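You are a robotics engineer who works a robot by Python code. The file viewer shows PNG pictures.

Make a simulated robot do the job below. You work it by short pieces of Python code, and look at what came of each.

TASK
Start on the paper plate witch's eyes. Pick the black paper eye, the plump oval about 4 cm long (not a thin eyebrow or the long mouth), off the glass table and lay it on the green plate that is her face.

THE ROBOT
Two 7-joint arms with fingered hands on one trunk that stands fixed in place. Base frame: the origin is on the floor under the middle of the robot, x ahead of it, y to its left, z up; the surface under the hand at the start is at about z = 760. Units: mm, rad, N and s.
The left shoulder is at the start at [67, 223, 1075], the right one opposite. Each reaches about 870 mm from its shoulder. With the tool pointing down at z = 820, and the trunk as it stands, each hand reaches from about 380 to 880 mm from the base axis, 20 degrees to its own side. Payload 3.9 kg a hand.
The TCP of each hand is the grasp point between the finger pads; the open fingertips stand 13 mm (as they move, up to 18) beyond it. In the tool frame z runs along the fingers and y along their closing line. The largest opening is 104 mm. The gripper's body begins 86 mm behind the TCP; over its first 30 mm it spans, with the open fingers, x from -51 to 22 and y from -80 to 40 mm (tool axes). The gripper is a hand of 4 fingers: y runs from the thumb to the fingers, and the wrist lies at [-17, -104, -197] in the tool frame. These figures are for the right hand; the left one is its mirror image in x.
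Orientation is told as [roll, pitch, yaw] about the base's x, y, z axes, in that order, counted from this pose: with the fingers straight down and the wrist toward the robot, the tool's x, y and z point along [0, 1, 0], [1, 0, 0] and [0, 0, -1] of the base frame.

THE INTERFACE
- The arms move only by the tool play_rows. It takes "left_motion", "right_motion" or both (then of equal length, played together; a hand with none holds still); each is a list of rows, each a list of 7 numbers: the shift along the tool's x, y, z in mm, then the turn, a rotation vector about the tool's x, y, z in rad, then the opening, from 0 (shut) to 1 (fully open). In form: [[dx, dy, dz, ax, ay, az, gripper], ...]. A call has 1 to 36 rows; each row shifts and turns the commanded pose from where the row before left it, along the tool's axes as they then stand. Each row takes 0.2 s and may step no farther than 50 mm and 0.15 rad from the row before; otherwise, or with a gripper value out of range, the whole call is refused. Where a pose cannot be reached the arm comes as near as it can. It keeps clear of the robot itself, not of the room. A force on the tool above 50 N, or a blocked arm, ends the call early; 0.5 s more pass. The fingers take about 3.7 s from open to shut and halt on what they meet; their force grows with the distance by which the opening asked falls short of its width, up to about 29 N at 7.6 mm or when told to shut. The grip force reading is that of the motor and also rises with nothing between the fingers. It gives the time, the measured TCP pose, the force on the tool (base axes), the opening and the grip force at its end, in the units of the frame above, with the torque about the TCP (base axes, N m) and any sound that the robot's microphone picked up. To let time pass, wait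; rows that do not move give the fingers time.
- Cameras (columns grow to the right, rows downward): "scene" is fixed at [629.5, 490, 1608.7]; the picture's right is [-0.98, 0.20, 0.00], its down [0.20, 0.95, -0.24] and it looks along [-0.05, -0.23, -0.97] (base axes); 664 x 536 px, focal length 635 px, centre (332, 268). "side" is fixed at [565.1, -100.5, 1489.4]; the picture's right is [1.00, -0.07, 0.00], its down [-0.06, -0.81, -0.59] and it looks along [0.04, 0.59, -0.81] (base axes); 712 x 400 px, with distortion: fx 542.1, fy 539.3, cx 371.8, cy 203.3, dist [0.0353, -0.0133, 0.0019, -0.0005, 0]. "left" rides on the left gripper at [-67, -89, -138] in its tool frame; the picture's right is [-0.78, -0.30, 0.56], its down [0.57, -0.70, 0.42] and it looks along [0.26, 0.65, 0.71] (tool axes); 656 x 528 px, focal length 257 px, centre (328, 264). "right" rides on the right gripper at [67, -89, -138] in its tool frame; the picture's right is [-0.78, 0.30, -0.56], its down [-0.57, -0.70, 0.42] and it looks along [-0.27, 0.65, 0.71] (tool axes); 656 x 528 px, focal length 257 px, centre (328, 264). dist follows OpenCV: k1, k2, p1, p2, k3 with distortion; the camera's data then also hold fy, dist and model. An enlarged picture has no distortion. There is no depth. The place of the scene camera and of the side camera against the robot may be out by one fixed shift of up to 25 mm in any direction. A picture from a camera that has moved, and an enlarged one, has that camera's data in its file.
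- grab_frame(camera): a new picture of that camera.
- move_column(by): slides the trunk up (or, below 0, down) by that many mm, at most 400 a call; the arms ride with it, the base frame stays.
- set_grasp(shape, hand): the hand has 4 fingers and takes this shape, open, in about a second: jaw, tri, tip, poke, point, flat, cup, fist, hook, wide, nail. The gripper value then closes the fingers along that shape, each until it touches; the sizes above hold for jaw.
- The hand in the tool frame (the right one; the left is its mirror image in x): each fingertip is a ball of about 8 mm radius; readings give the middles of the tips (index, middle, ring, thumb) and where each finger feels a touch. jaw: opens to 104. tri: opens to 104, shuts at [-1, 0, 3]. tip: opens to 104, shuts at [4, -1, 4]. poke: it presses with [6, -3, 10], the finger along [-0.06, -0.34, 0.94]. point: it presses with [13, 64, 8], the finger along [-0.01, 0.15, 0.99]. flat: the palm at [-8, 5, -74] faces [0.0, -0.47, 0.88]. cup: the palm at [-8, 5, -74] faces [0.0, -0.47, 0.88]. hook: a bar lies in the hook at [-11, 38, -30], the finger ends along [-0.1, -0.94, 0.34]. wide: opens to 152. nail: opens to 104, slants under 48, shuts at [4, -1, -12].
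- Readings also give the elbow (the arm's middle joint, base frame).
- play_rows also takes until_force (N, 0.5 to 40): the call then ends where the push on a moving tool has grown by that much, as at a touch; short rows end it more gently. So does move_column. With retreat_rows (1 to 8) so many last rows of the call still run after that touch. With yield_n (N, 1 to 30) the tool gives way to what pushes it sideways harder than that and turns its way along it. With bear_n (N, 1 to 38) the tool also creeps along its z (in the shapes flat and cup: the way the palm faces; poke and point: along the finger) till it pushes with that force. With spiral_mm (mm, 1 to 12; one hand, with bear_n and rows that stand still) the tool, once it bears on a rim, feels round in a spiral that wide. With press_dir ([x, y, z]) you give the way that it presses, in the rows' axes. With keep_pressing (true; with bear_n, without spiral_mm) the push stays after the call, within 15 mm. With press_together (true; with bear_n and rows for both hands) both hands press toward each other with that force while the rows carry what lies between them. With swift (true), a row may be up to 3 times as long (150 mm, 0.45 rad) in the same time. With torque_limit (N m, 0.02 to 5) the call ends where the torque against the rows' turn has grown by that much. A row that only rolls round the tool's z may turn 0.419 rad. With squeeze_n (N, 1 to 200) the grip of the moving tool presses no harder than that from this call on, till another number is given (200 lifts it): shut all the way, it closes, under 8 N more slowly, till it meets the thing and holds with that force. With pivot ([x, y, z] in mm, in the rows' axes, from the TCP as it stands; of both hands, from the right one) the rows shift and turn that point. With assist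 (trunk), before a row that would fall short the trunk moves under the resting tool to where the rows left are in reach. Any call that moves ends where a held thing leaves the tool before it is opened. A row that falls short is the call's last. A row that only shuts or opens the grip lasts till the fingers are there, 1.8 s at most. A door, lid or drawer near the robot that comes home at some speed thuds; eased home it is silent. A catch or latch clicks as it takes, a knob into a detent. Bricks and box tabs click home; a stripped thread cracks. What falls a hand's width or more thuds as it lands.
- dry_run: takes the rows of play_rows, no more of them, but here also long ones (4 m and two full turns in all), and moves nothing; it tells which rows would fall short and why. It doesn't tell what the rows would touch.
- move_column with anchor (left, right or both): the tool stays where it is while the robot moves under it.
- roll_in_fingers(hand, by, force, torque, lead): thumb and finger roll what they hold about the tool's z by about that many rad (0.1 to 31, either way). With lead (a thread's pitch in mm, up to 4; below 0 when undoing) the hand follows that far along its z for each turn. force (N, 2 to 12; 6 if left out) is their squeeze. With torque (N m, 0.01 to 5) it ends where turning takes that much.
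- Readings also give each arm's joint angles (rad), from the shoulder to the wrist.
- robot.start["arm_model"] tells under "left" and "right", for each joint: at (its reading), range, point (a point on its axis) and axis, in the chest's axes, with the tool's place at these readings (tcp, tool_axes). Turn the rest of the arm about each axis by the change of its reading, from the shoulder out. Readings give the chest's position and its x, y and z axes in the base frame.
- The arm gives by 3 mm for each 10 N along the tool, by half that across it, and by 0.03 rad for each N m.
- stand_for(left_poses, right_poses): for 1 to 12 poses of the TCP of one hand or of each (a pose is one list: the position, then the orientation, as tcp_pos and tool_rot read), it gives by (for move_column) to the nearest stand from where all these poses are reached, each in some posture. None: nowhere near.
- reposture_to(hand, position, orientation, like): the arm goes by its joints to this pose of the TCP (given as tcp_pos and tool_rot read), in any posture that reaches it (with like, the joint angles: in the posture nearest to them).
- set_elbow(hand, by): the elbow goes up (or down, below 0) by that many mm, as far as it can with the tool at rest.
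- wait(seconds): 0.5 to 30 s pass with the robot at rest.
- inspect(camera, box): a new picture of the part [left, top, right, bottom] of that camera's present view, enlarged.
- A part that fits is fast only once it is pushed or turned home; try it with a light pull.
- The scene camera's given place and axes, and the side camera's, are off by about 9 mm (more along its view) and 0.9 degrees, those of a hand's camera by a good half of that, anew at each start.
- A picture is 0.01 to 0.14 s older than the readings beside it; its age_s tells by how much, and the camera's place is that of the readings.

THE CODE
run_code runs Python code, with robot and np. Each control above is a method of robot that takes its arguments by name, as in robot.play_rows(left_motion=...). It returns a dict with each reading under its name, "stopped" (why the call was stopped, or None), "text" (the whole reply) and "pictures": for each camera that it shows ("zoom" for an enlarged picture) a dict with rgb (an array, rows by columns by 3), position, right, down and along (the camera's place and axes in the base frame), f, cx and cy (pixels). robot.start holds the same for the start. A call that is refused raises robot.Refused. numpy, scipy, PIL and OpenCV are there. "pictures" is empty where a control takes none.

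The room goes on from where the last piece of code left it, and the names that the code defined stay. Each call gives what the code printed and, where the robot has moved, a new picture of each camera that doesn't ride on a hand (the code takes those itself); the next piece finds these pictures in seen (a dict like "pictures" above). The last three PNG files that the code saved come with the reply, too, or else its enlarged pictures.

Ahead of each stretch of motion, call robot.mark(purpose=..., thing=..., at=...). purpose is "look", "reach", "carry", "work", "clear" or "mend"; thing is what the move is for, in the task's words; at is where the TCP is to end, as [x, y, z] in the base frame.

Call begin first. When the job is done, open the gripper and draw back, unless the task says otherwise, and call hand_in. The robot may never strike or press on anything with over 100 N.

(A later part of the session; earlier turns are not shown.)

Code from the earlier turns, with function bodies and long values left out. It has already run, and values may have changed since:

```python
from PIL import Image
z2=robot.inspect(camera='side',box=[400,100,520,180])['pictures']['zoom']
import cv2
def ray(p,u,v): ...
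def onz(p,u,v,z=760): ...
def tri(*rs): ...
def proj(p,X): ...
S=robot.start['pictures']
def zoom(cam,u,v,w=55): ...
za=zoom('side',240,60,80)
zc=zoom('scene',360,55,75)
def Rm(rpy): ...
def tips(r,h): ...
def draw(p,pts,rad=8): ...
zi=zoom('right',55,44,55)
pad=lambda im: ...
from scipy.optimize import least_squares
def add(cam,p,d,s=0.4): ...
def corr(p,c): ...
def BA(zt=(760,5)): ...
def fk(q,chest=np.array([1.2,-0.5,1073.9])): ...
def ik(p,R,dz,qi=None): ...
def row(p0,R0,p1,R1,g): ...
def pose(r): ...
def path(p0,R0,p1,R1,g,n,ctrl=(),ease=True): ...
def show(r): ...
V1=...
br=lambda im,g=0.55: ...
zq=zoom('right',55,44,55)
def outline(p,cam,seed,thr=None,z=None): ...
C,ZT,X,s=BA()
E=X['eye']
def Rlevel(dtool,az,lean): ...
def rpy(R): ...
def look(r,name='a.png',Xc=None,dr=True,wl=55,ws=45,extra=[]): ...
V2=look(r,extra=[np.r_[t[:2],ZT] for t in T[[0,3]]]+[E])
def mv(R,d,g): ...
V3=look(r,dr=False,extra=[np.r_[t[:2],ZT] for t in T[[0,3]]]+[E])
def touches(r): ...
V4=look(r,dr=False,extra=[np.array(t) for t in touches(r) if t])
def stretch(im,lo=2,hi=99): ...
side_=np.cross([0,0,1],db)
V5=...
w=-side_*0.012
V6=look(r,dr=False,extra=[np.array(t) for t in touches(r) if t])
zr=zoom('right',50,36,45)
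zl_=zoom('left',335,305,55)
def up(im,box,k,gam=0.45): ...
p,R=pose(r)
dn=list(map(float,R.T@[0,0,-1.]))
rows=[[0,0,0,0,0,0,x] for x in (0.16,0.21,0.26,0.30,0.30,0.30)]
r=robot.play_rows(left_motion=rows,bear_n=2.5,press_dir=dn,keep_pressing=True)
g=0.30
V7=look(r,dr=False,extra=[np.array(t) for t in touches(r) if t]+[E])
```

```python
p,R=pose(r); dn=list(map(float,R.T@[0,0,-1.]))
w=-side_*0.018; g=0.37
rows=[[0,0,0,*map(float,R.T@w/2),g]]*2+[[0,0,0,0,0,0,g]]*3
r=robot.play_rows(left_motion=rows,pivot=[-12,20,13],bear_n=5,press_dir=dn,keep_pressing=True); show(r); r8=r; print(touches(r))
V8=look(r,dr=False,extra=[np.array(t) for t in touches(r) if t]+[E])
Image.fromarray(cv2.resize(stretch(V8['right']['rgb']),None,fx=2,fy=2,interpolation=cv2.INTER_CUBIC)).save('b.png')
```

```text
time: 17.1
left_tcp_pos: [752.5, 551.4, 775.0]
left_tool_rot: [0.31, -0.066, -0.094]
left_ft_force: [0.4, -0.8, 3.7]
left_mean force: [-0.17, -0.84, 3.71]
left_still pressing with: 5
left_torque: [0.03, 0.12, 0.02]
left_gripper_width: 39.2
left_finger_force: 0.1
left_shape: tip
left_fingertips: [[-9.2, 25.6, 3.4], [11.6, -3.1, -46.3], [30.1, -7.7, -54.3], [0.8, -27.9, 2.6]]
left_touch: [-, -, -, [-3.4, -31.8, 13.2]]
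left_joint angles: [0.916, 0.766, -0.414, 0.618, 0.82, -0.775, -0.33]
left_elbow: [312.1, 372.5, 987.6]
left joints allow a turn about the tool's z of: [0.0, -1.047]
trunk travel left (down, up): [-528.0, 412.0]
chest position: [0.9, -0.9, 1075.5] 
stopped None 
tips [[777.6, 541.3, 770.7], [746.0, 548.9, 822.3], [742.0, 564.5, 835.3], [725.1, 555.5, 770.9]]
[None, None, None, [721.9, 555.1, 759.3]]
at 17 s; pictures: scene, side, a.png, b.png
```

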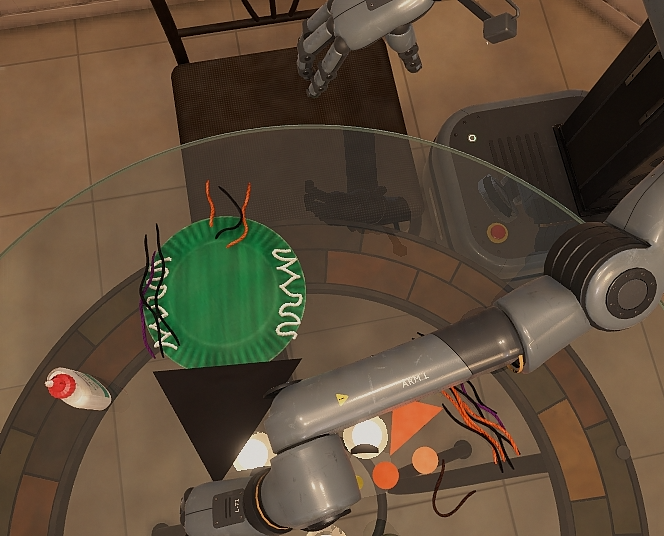

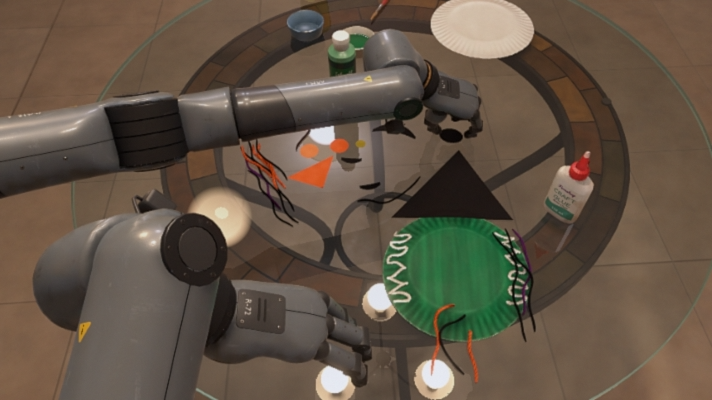

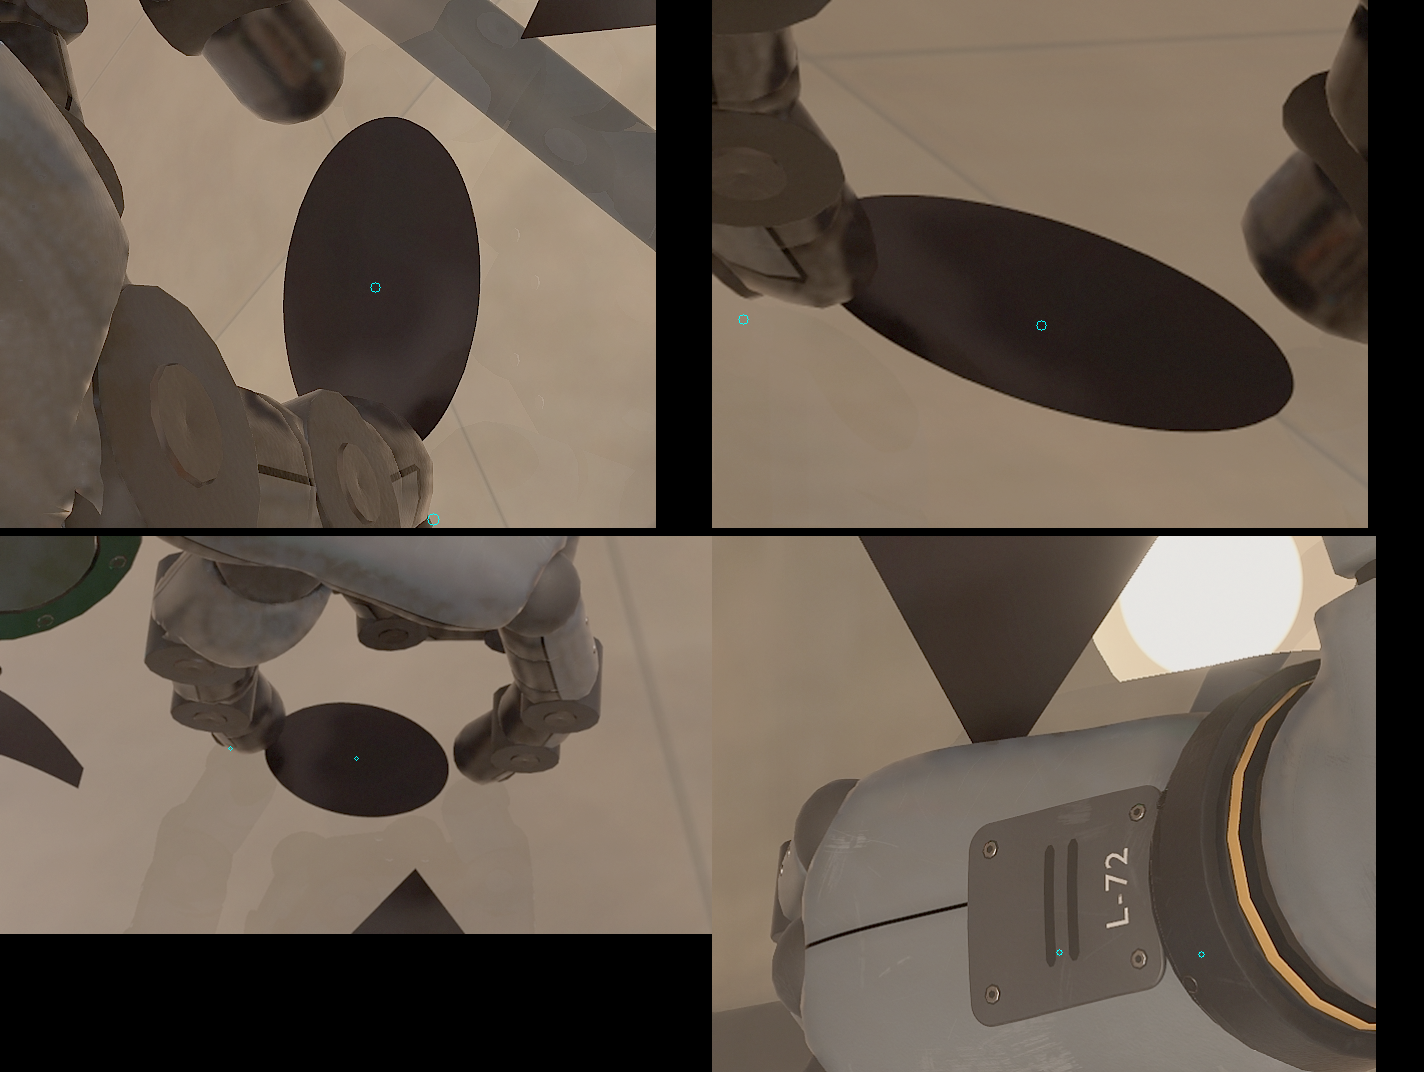

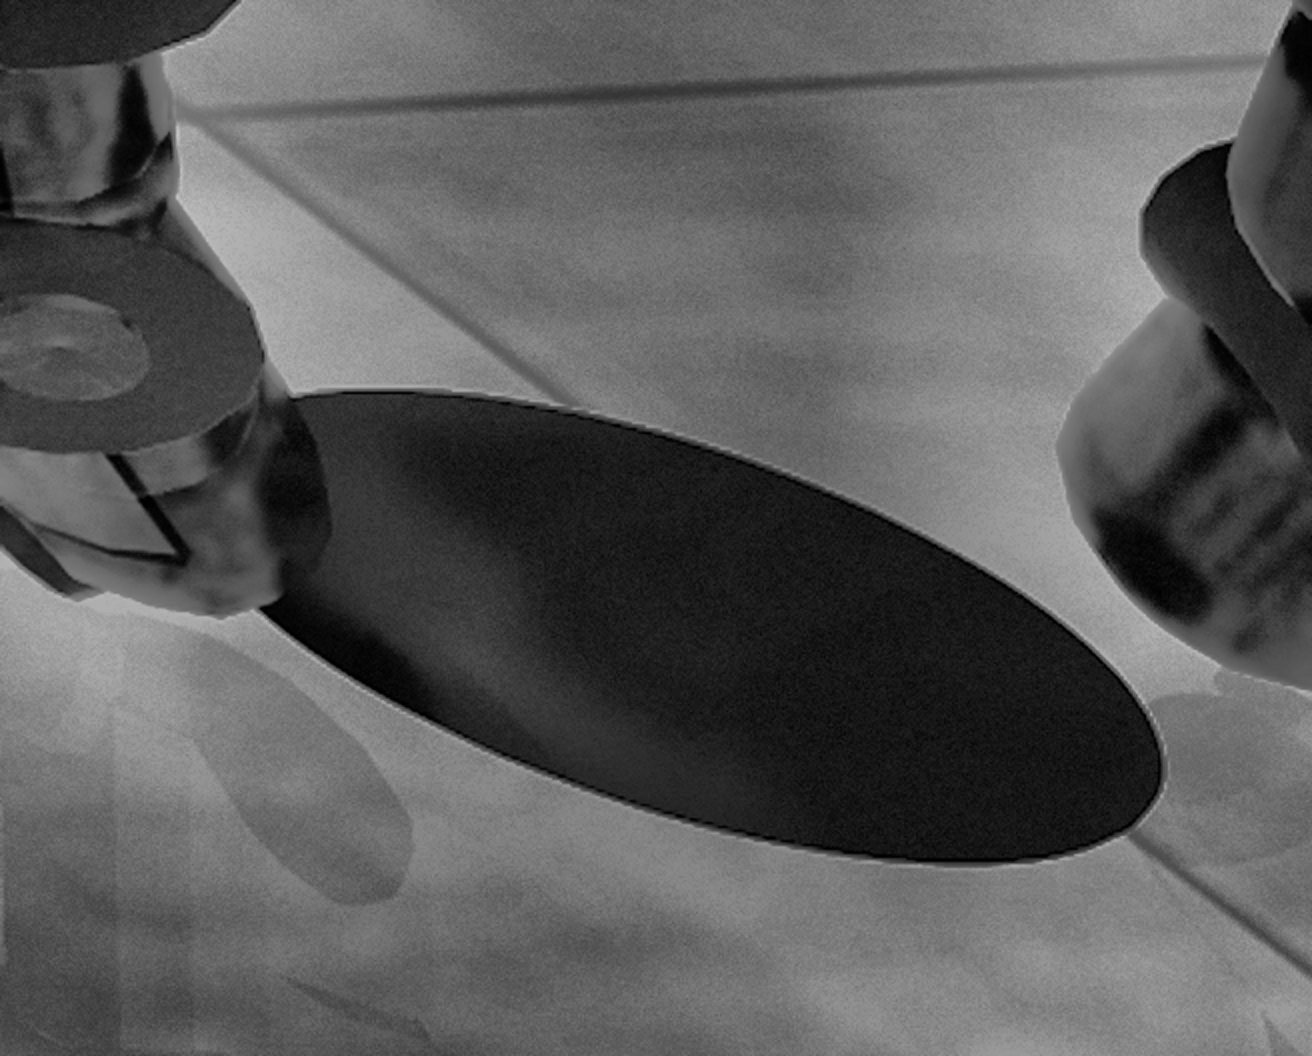

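```python
p,R=pose(r); dn=list(map(float,R.T@[0,0,-1.]))
w=side_*0.008
rows=[[0,0,0,*map(float,R.T@w),g]]+[[0,0,0,0,0,0,g]]+[[0,0,0,0,0,0,x] for x in (0.33,0.29,0.25,0.21,0.17,0.14,0.14)]
r=robot.play_rows(left_motion=rows,pivot=[-4,-31,13],bear_n=6,press_dir=dn,keep_pressing=True); show(r); r9=r; print(touches(r)); g=0.14
V9=look(r,dr=False,extra=[np.array(t) for t in touches(r) if t]+[E])
```

```text
time: 20.1
left_tcp_pos: [752.7, 550.7, 772.4]
left_tool_rot: [0.307, -0.064, -0.094]
left_ft_force: [-0.3, 0.0, 2.1]
left_mean force: [0.16, -0.29, 5.44]
left_torque: [-0.02, -0.02, -0.04]
left_gripper_width: 12.7
left_finger_force: 11.5
left_shape: tip
left_fingertips: [[-7.0, 5.0, 0.9], [11.3, -4.1, -55.7], [29.6, -7.0, -62.5], [-0.7, -4.9, -0.3]]
left_joint angles: [0.922, 0.761, -0.415, 0.604, 0.824, -0.768, -0.337]
left_elbow: [316.9, 373.5, 986.5]
left joints allow a turn about the tool's z of: [0.0, -1.047]
trunk travel left (down, up): [-527.0, 413.0]
chest position: [1.2, -0.6, 1075.5]
stopped in row 9 (left hand): the held thing left the tool; the commanded pose is now the measured one 
stopped stopped in row 9 (left hand): the held thing left the tool; the commanded pose is now the measured one 
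tips [[757.3, 543.8, 769.8], [744.5, 545.4, 828.5], [742.3, 561.1, 840.3], [747.8, 550.4, 772.2]]
[]
at 20 s; pictures: scene, side, a.png
```

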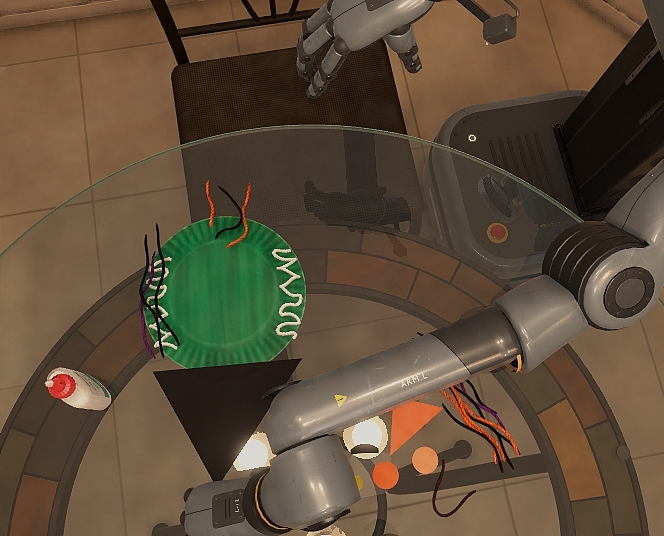

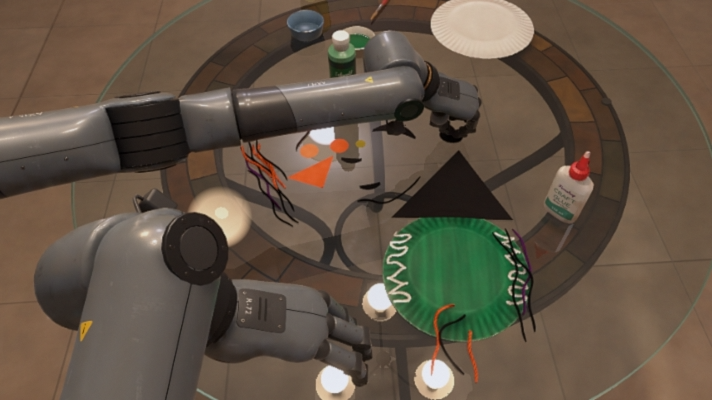

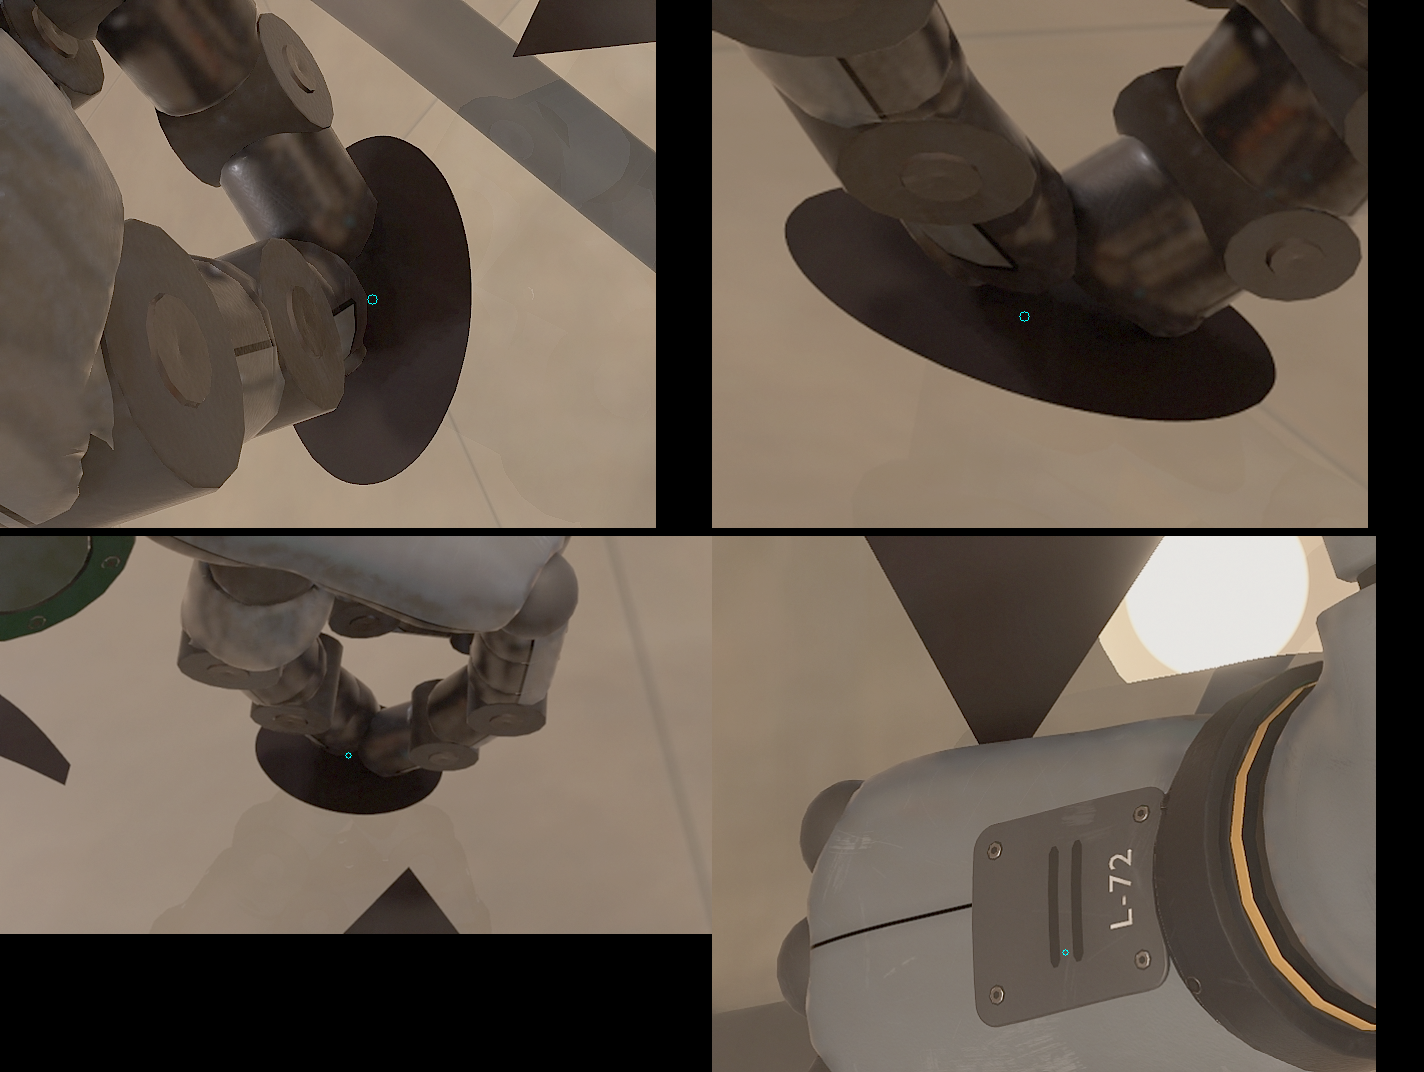

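```python
def ortho(p,cam,c=None,half=35,k=8,z=None):
    c=E if c is None else c; q=corr(p,C[cam]); n=2*half*k
    xs,ys=np.meshgrid(c[0]+(np.arange(n)-n/2)/k,c[1]-(np.arange(n)-n/2)/k)
    D=np.stack([xs,ys,np.full_like(xs,z or ZT)],-1)-q['position']; zz=D@q['along']
    return cv2.remap(p['rgb'],(q['cx']+q['f']*(D@q['right'])/zz).astype(np.float32),(q['cy']+q['f']*(D@q['down'])/zz).astype(np.float32),cv2.INTER_CUBIC)
e0=outline(zi,'right',(268,194)); print(e0, outline(zq,'right',(268,194)))
def ell(im,e,c=None,k=8):
    c=E if c is None else c; n=im.shape[0]; im=im.copy()
    cv2.ellipse(im,((n/2+(e[0][0]-c[0])*k,n/2-(e[0][1]-c[1])*k),(e[1][0]*k,e[1][1]*k),-e[2]),(0,255,255),1); return im
es=outline(z2,'side',(312,177))
Image.fromarray(np.vstack([np.hstack([ell(br(ortho(V['right'],'right',half=28)),e0) for V in (V6,V8,V9)]),np.hstack([ell(br(ortho(V['side'],'side',half=28)),es) for V in (V6,V8,V9)])])).save('a.png')
print(r9['text'])
```

```text
((750.877685546875, 548.8014526367188), (35.46905517578125, 42.78400802612305), 68.14629364013672) ((750.9305419921875, 548.5911254882812), (35.204444885253906, 42.6149787902832), 67.46499633789062)
time: 20.1
left_tcp_pos: [752.7, 550.7, 772.4]
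left_tool_rot: [0.307, -0.064, -0.094]
left_ft_force: [-0.3, 0.0, 2.1]
left_mean force: [0.16, -0.29, 5.44]
left_torque: [-0.02, -0.02, -0.04]
left_gripper_width: 12.7
left_finger_force: 11.5
left_shape: tip
left_fingertips: [[-7.0, 5.0, 0.9], [11.3, -4.1, -55.7], [29.6, -7.0, -62.5], [-0.7, -4.9, -0.3]]
left_joint angles: [0.922, 0.761, -0.415, 0.604, 0.824, -0.768, -0.337]
left_elbow: [316.9, 373.5, 986.5]
right_tcp_pos: [500.0, 90.7, 955.9]
right_tool_rot: [0.0, 0.001, 0.0]
right_ft_force: [-0.3, -0.7, 0.7]
right_mean force: [-0.05, 0.09, 0.05]
right_torque: [0.02, -0.01, -0.01]
right_gripper_width: 103.7
right_finger_force: 0.1
right_shape: jaw
right_fingertips: [[12.5, 59.6, 2.8], [-11.1, 60.4, 3.5], [-35.1, 59.2, -0.4], [-0.3, -60.1, 2.1]]
right_joint angles: [1.566, 0.588, -1.082, 1.712, -2.105, 1.649, -1.775]
right_elbow: [374.8, -267.9, 1123.9]
left joints allow a turn about the tool's z of: [0.0, -1.047]
trunk travel left (down, up): [-527.0, 413.0]
chest position: [1.2, -0.6, 1075.5]
chest axes: [[1.0, 0.0, 0.0001], [0.0, 1.0, 0.0001], [-0.0001, -0.0001, 1.0]]
stopped in row 9 (left hand): the held thing left the tool; the commanded pose is now the measured one
at 20 s; pictures: a.png
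```

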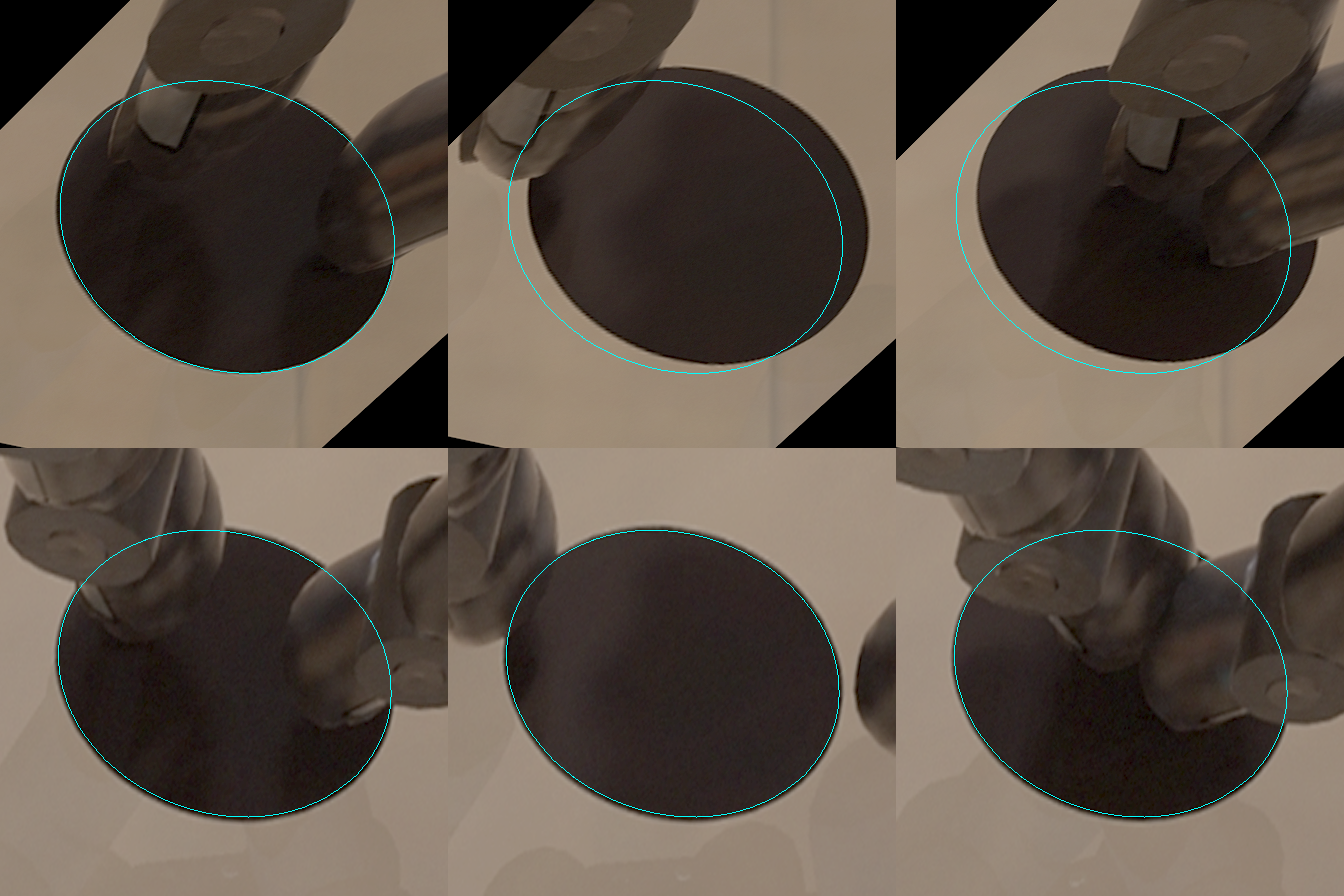

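```python
def win(im,box,k,lo=None,hi=None,bl=1.0):
    a=cv2.GaussianBlur(im.astype(np.float32).mean(2),(0,0),bl)[box[1]:box[3],box[0]:box[2]]
    lo=np.percentile(a,25) if lo is None else lo; hi=np.percentile(a,99) if hi is None else hi
    b=np.interp(a,[a.min()-1,lo,hi],[0,70,255])
    return cv2.resize(b.astype(np.uint8),None,fx=k,fy=k,interpolation=cv2.INTER_CUBIC)
A=np.hstack([win(V8['right']['rgb'],(0,230,220,450),3),win(V4['right']['rgb'],(30,230,250,450),3)])
B=np.hstack([win(V8['side']['rgb'],(180,160,290,270),6),win(V8['side']['rgb'],(430,190,540,300),6)])
Image.fromarray(np.vstack([A,B])).save('a.png')
```

```text
at 20 s; pictures: a.png
```

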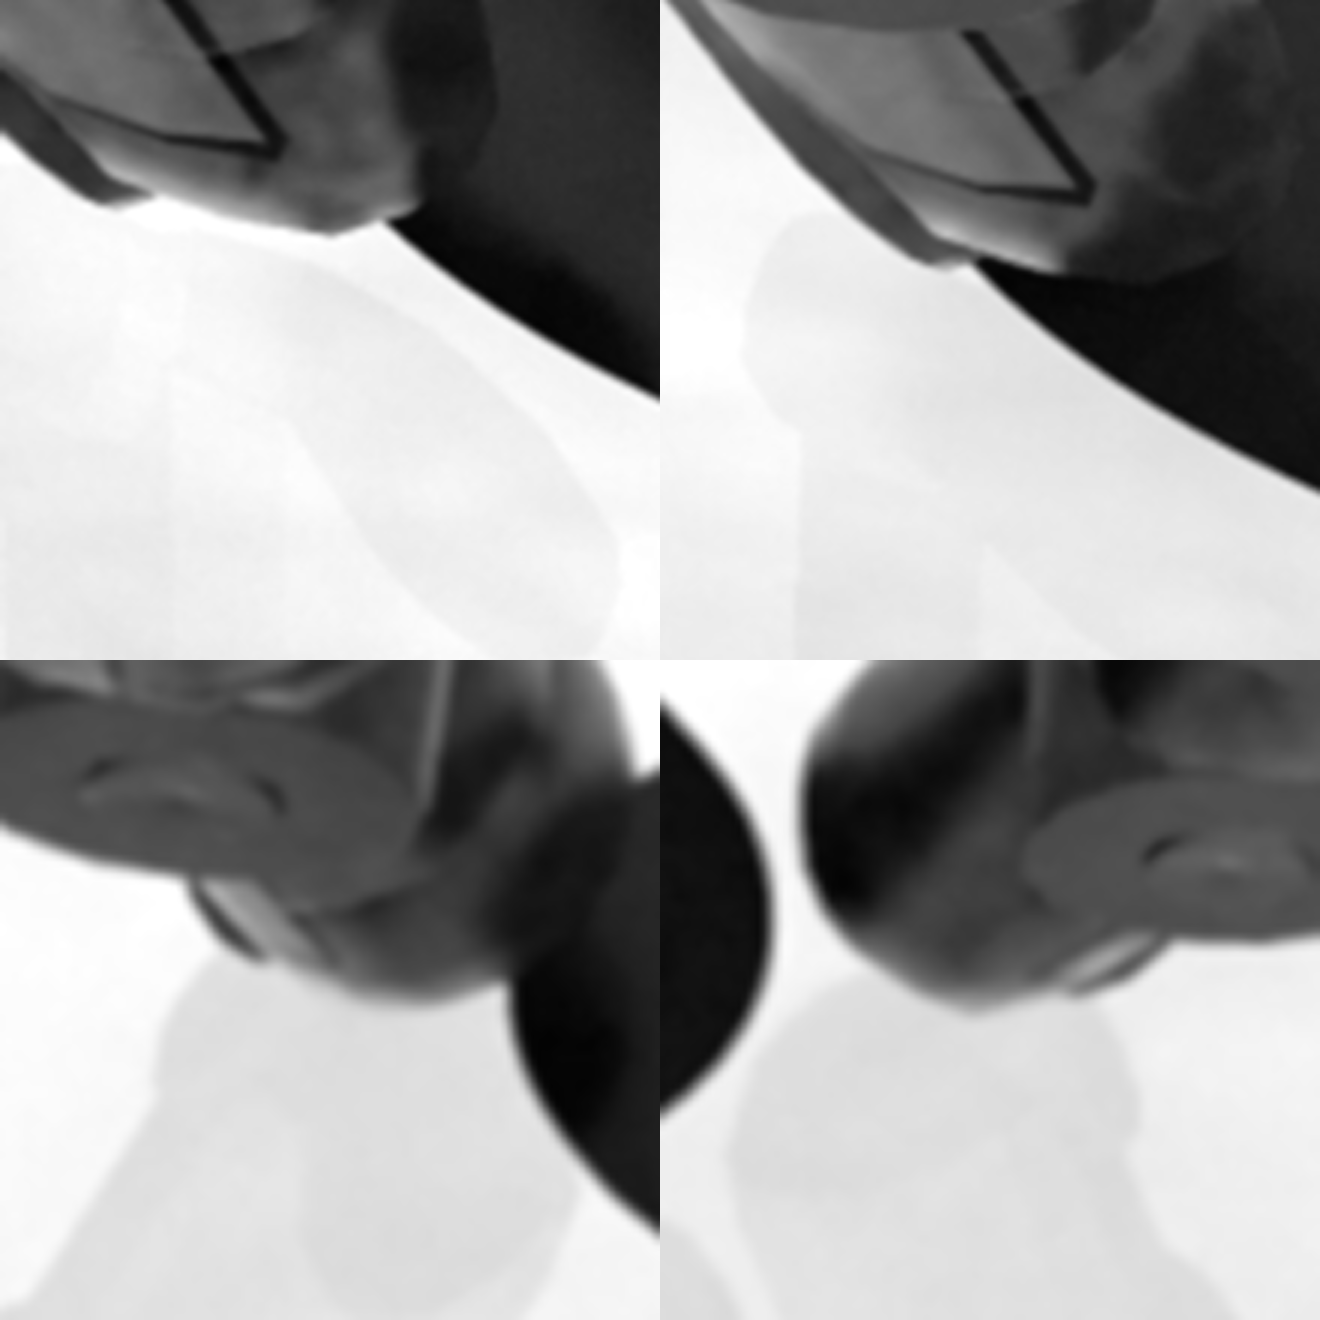

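```python
p,R=pose(r); dn=list(map(float,R.T@[0,0,-1.])); g=0.0
r=robot.play_rows(left_motion=[[0,0,0,0,0,0,0]]*2,bear_n=4,press_dir=dn); show(r); r10=r; print(touches(r))
V10=look(r,'b.png',dr=False,extra=[E])
p,R=pose(r)
robot.mark(purpose='carry',thing='black paper eye',at=list(map(float,p+[0,0,12])))
r=robot.play_rows(left_motion=[mv(R,[0,0,4],0)]*3); show(r); r11=r
V11=look(r,dr=False,extra=[E])
```

```text
time: 21.4
left_tcp_pos: [754.3, 551.1, 775.5]
left_tool_rot: [0.31, -0.067, -0.095]
left_ft_force: [0.3, -0.2, 4.0]
left_mean force: [0.27, -0.24, 4.9]
left_torque: [-0.05, -0.02, 0.03]
left_gripper_width: 0.1
left_finger_force: 3.2
left_shape: tip
left_fingertips: [[-7.0, 4.3, 4.6], [9.9, -3.5, -49.0], [30.0, -7.1, -56.9], [2.4, -3.8, 3.1]]
left_joint angles: [0.923, 0.763, -0.415, 0.606, 0.824, -0.768, -0.337]
left_elbow: [316.9, 373.5, 986.5]
left joints allow a turn about the tool's z of: [0.0, -1.047]
trunk travel left (down, up): [-527.0, 413.0]
chest position: [0.9, -0.9, 1075.5] 
stopped None 
tips [[758.5, 545.4, 769.3], [747.0, 546.3, 824.8], [744.1, 563.3, 838.2], [751.0, 554.7, 773.0]]
[]
time: 22.5
left_tcp_pos: [752.4, 552.2, 784.2]
left_tool_rot: [0.308, -0.063, -0.093]
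left_ft_force: [-1.1, -0.4, -0.1]
left_torque: [0.02, 0.02, -0.03]
left_gripper_width: 0.1
left_finger_force: 2.9
left_shape: tip
left_fingertips: [[-7.5, 4.3, 3.7], [11.3, -3.7, -51.7], [29.9, -6.0, -59.8], [0.5, -5.1, 1.7]]
left_joint angles: [0.918, 0.778, -0.407, 0.642, 0.815, -0.798, -0.323]
left_elbow: [309.5, 377.6, 986.5]
left joints allow a turn about the tool's z of: [0.0, -1.222]
trunk travel left (down, up): [-528.0, 412.0]
chest position: [0.8, 0.7, 1075.0] 
stopped None 
tips [[756.5, 545.8, 778.7], [745.0, 548.0, 836.6], [743.3, 563.5, 849.7], [747.5, 553.7, 782.4]]
at 22 s; pictures: scene, side, b.png, a.png
```

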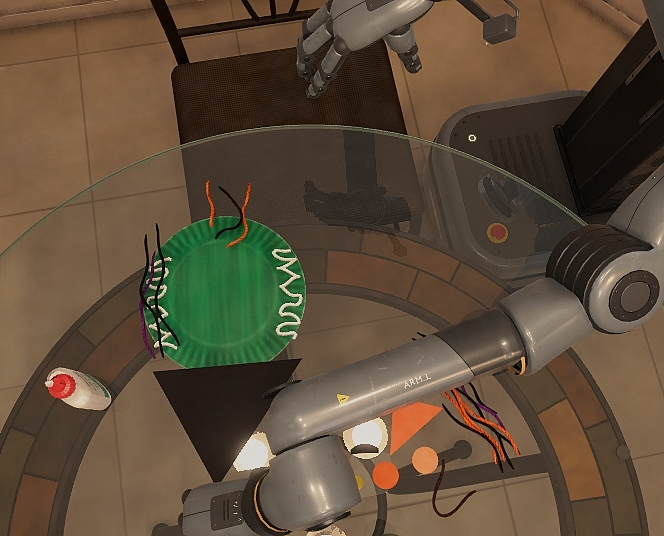

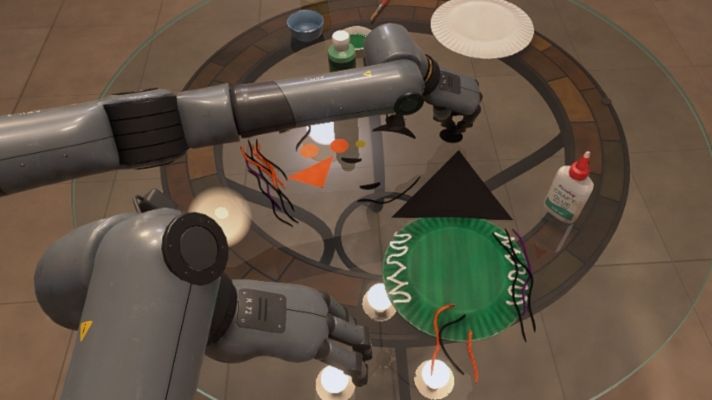

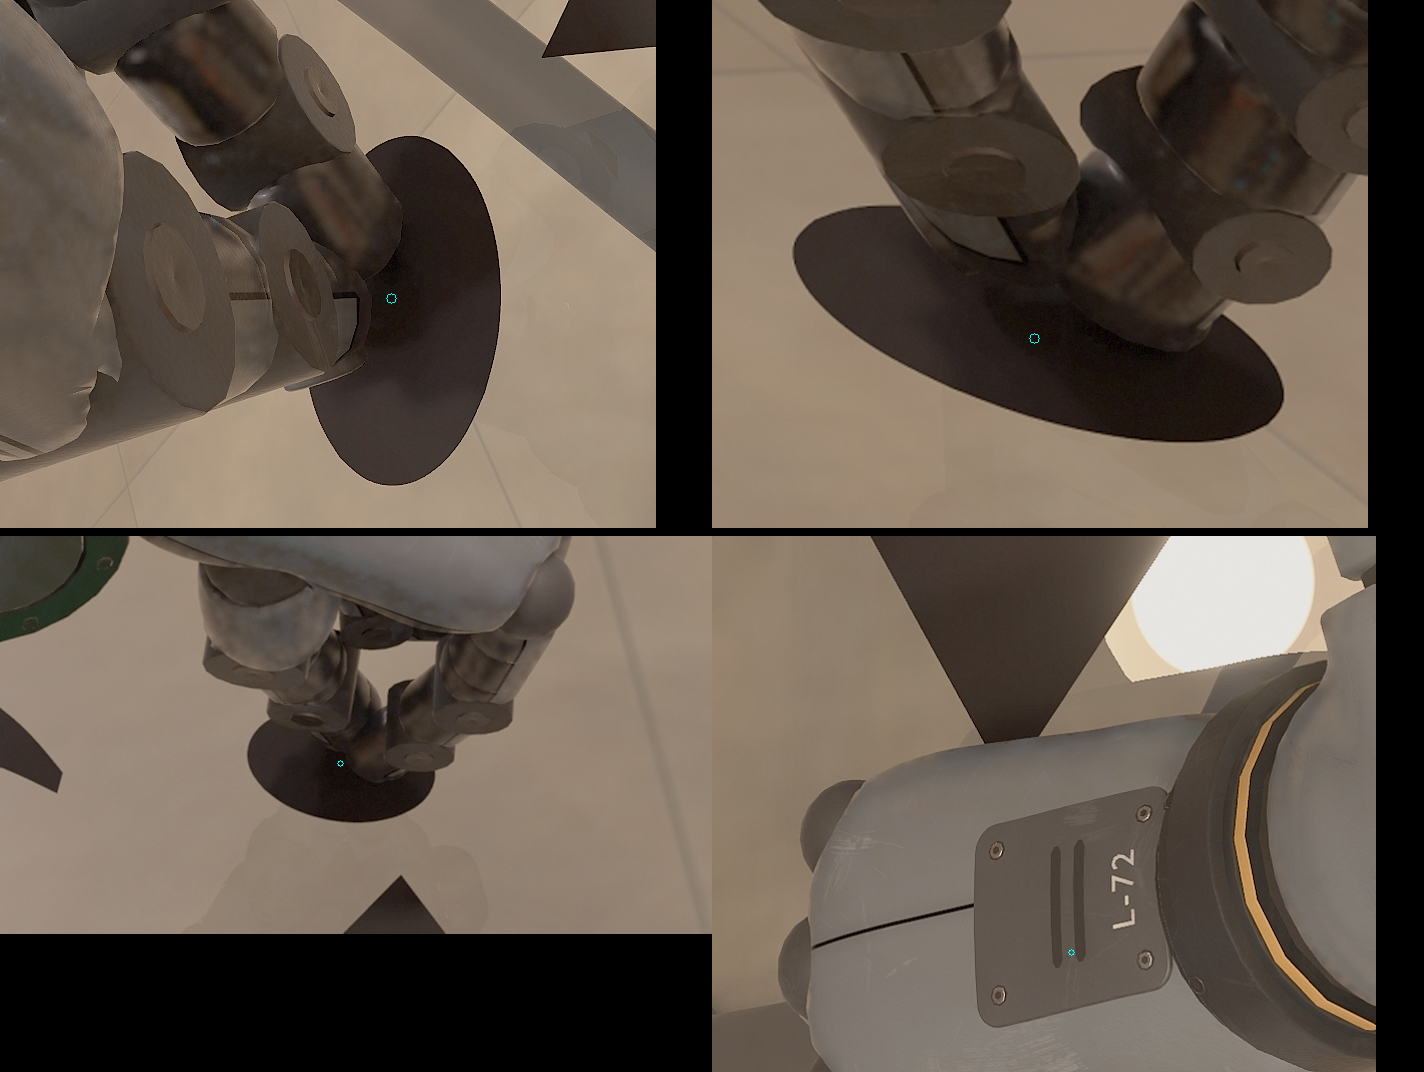

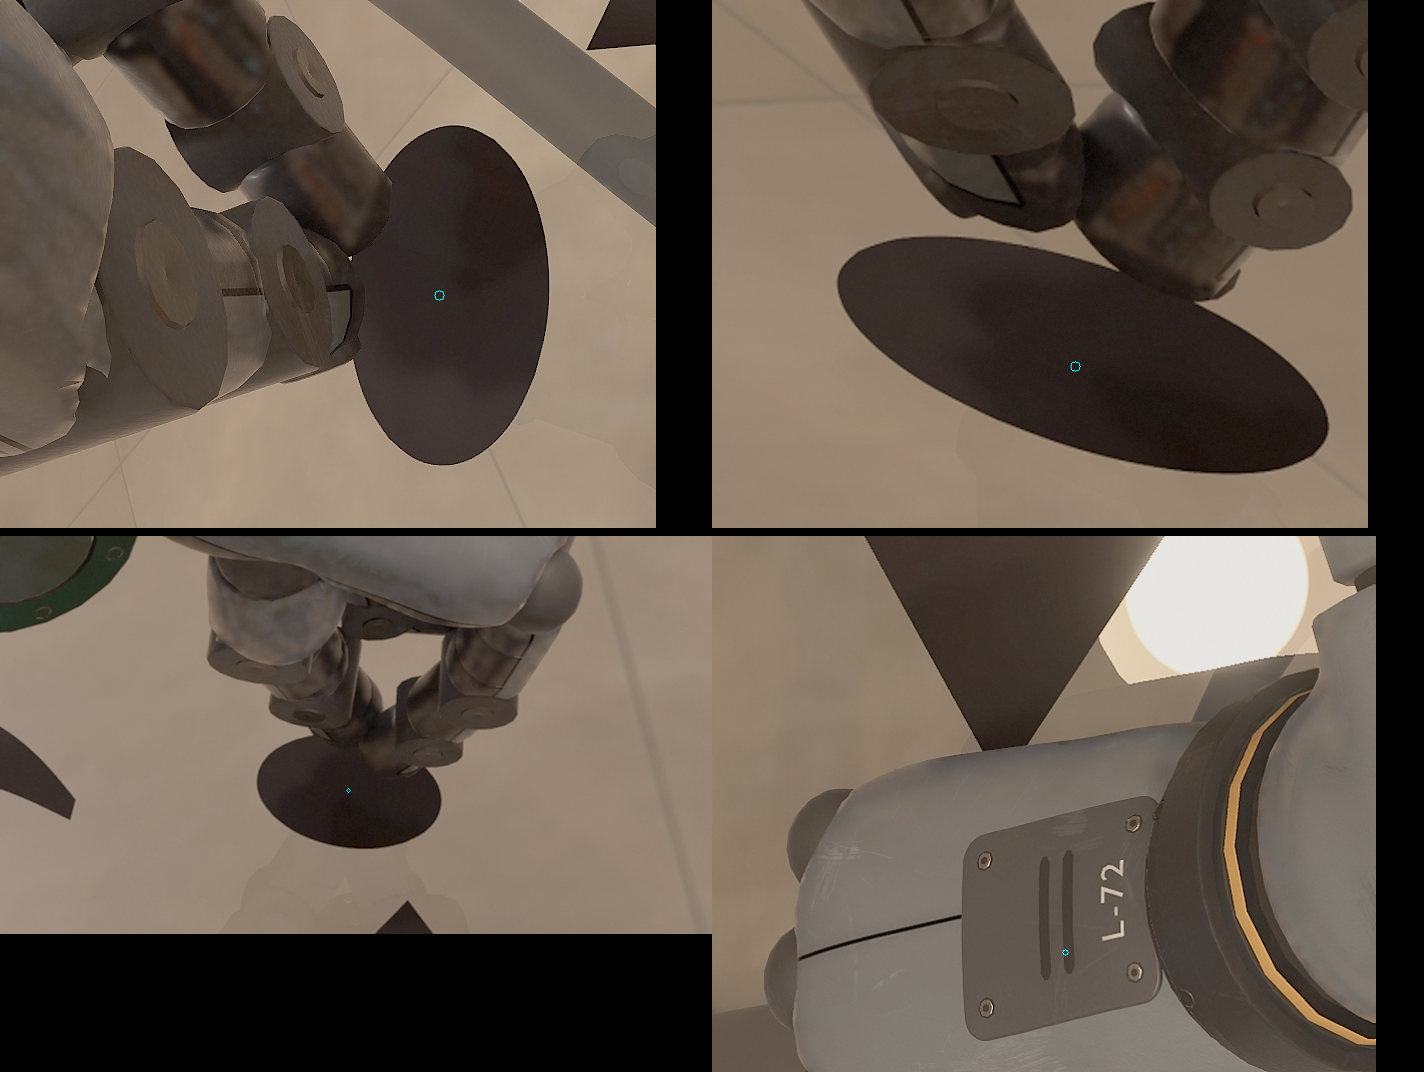

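```python
from scipy.ndimage import map_coordinates
def fit_eye(p,cam,c=None,z=None,angs=range(0,360,4)):
    c=E if c is None else c; q=corr(p,C[cam]); G=cv2.GaussianBlur(p['rgb'].astype(np.float32).mean(2),(0,0),0.8); pts=[]
    rr=np.arange(12,28,0.05)
    for a in np.radians(list(angs)):
        P=np.array([[c[0]+t*np.cos(a),c[1]+t*np.sin(a),z or ZT] for t in rr]); D=P-q['position']; zz=D@q['along']
        v=map_coordinates(G,[q['cy']+q['f']*(D@q['down'])/zz,q['cx']+q['f']*(D@q['right'])/zz],order=3)
        if v[-30:].mean()>v[:30].mean()+35: pts.append(P[np.argmax(np.gradient(v)),:2])
    pts=np.array(pts)
    def f(x):
        d=(pts-x[:2])@np.array([[np.cos(x[2]),-np.sin(x[2])],[np.sin(x[2]),np.cos(x[2])]])
        return (np.hypot(d[:,0]/21.65,d[:,1]/18.1)-1)*20
    s=least_squares(f,[c[0],c[1],-0.35],loss='cauchy',f_scale=0.2); return s.x[:2],round(np.degrees(s.x[2]),1),len(pts),np.median(abs(s.fun)).round(2)
print('start',fit_eye(z2,'side'))
for n,V in (('1',V1),('2',V2),('3',V3),('4',V4),('5',V5),('6',V6),('7',V7),('8',V8),('9',V9),('10',V10),('11',V11)): print(n,fit_eye(V['side'],'side'))
z2b=robot.inspect(camera='side',box=[400,100,520,180])['pictures']['zoom']; print('now',fit_eye(z2b,'side'))
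a=z2['rgb'].mean(2);b=z2b['rgb'].mean(2); b*=np.median(a)/np.median(b)
Image.fromarray(cv2.resize((np.dstack([a,b,b])*2).clip(0,255).astype(np.uint8)[100:300,200:430],None,fx=5,fy=5,interpolation=cv2.INTER_CUBIC)).save('a.png')
```

```text
start (array([750.558, 548.978]), np.float64(-20.2), 90, np.float64(0.1))
1 (array([750.624, 548.835]), np.float64(-20.3), 90, np.float64(0.1))
2 (array([750.616, 548.865]), np.float64(-20.6), 70, np.float64(0.07))
3 (array([750.676, 548.981]), np.float64(-19.9), 71, np.float64(0.09))
4 (array([750.67 , 548.979]), np.float64(-19.9), 71, np.float64(0.09))
5 (array([750.622, 548.965]), np.float64(-20.2), 69, np.float64(0.08))
6 (array([750.617, 549.005]), np.float64(-20.5), 64, np.float64(0.06))
7 (array([750.579, 548.997]), np.float64(-21.0), 67, np.float64(0.07))
8 (array([750.601, 548.941]), np.float64(-20.3), 71, np.float64(0.1))
9 (array([750.682, 549.079]), np.float64(-20.1), 62, np.float64(0.04))
10 (array([750.696, 549.05 ]), np.float64(-19.6), 66, np.float64(0.04))
11 (array([750.651, 548.917]), np.float64(-20.1), 64, np.float64(0.05))
now (array([750.653, 549.131]), np.float64(-19.3), 64, np.float64(0.05))
at 22 s; pictures: a.png
```

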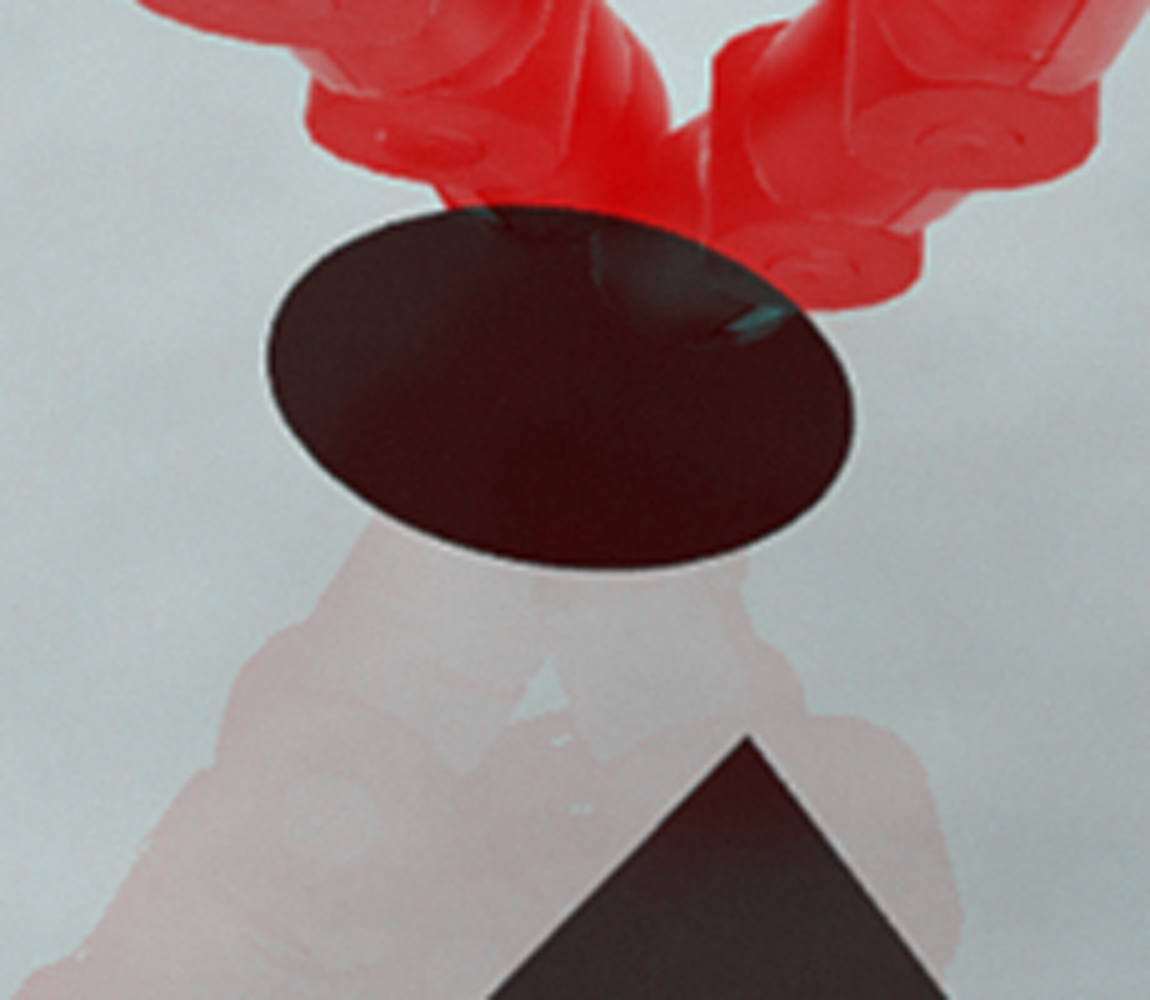

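```python
sc_=corr(S['scene'],C['scene']); rc_=corr(S['right'],C['right'])
print('seat front corner',tri(ray(sc_,172,70),ray(rc_,366,350)))
for zc_ in (450,480): print(onz(sc_,180,60,zc_),onz(sc_,300,48,zc_))
for (u,v) in ((580,400),(578,520)):
    o,d=ray(rc_,u,v); print([ (o+d*(y-o[1])/d[1]).round() for y in (-200,-250,-300)])
qn=np.array(r['left_joint angles'])
for dz in (-50,-70,-90,-110):
    print(dz,[(yaw,round(ik(E+[0,0,11]-Rm([0,0,yaw])@[-4,-1,0],Rm([0,0,yaw]),dz,qn)[0][3],2)) for yaw in (0.2,0.3,0.4,0.5,0.6,0.7,0.9)])
```

```text
seat front corner (array([ 785.567, -291.09 ,  462.705]), [np.float64(9.41407091178975), np.float64(9.414070911789715)])
[ 769.055 -308.415  450.   ] [ 522.726 -293.6    450.   ]
[ 765.165 -287.977  480.   ] [ 525.251 -273.547  480.   ]
[array([ 572., -200.,  985.]), array([ 593., -250.,  970.]), array([ 615., -300.,  955.])]
[array([ 472., -200.,  958.]), array([ 480., -250.,  939.]), array([ 487., -300.,  920.])]
-50 [(0.2, np.float64(0.36)), (0.3, np.float64(0.36)), (0.4, np.float64(0.35)), (0.5, np.float64(0.44)), (0.6, np.float64(0.46)), (0.7, np.float64(0.44)), (0.9, np.float64(0.29))]
-70 [(0.2, np.float64(0.36)), (0.3, np.float64(0.35)), (0.4, np.float64(0.44)), (0.5, np.float64(0.5)), (0.6, np.float64(0.51)), (0.7, np.float64(0.5)), (0.9, np.float64(0.35))]
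-90 [(0.2, np.float64(0.36)), (0.3, np.float64(0.36)), (0.4, np.float64(0.48)), (0.5, np.float64(0.53)), (0.6, np.float64(0.54)), (0.7, np.float64(0.53)), (0.9, np.float64(0.41))]
-110 [(0.2, np.float64(0.36)), (0.3, np.float64(0.38)), (0.4, np.float64(0.5)), (0.5, np.float64(0.55)), (0.6, np.float64(0.56)), (0.7, np.float64(0.55)), (0.9, np.float64(0.44))]
at 22 s; pictures: none, as the robot has not moved
```

```python
Rv=Rm([0,-0.01,0.52]); pv=E+[0,0,13+7]-Rv@np.array([-4.2,-1.5,0])
robot.mark(purpose='mend',thing='black paper eye',at=list(map(float,pv-[0,0,7])))
r=robot.move_column(by=-80,anchor='left'); show(r)
p,R=pose(r); g=0.19
rows=path(p,R,pv,Rv,g,9,ctrl=[(p+pv)/2+[0,0,10]])
d=robot.dry_run(left_motion=rows+[mv(Rv,[0,0,-10],g)]); print(d['text'])
if 'every row' in d['text'] and not r['stopped']:
    r=robot.play_rows(left_motion=rows); show(r)
r12=r; T=tips(r,'left'); V12=look(r,dr=False,extra=[np.r_[t[:2],ZT] for t in T[[0,3]]]+[E])
```

```text
time: 24.3
left_tcp_pos: [752.6, 550.9, 784.5]
left_tool_rot: [0.308, -0.063, -0.093]
left_ft_force: [-0.4, 0.0, 0.1]
left_torque: [-0.02, -0.02, -0.02]
left_gripper_width: 0.1
left_finger_force: 3.0
left_shape: tip
left_fingertips: [[-7.5, 4.3, 3.7], [11.3, -3.7, -51.7], [29.9, -6.0, -59.8], [0.5, -5.1, 1.7]]
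left_joint angles: [0.946, 0.866, -0.377, 0.796, 0.81, -0.969, -0.274]
left_elbow: [303.5, 393.9, 929.8]
trunk travel left (down, up): [-448.0, 492.0]
chest position: [-0.3, 0.9, 994.9] 
stopped None 
tips [[756.7, 544.5, 779.0], [745.2, 546.7, 836.9], [743.5, 562.2, 850.0], [747.7, 552.4, 782.7]]
every row is in reach
left fingertips at the last pose, as now bent (base frame): [[757.0, 551.0, 765.0], [740.0, 562.0, 821.0], [729.0, 577.0, 829.0], [745.0, 553.0, 767.0]]
time: 26.5
left_tcp_pos: [749.3, 553.9, 779.1]
left_tool_rot: [0.0, -0.006, 0.517]
left_ft_force: [0.5, 0.2, 0.1]
left_torque: [-0.02, 0.04, 0.02]
left_gripper_width: 19.5
left_finger_force: 0.0
left_shape: tip
left_fingertips: [[-7.4, 17.2, 4.1], [11.1, -4.2, -45.8], [29.9, -6.8, -54.2], [0.3, -19.7, 3.0]]
left_joint angles: [1.1, 0.771, -0.38, 0.522, 0.632, -1.042, 0.351]
left_elbow: [336.1, 362.7, 952.3]
left joints allow a turn about the tool's z of: [0.175, -0.349]
trunk travel left (down, up): [-448.0, 492.0]
chest position: [-0.1, 0.8, 994.8] 
stopped None 
tips [[767.9, 556.0, 775.1], [739.9, 561.3, 824.9], [728.3, 576.4, 833.3], [732.0, 544.4, 776.0]]
at 26 s; pictures: scene, side, a.png
```

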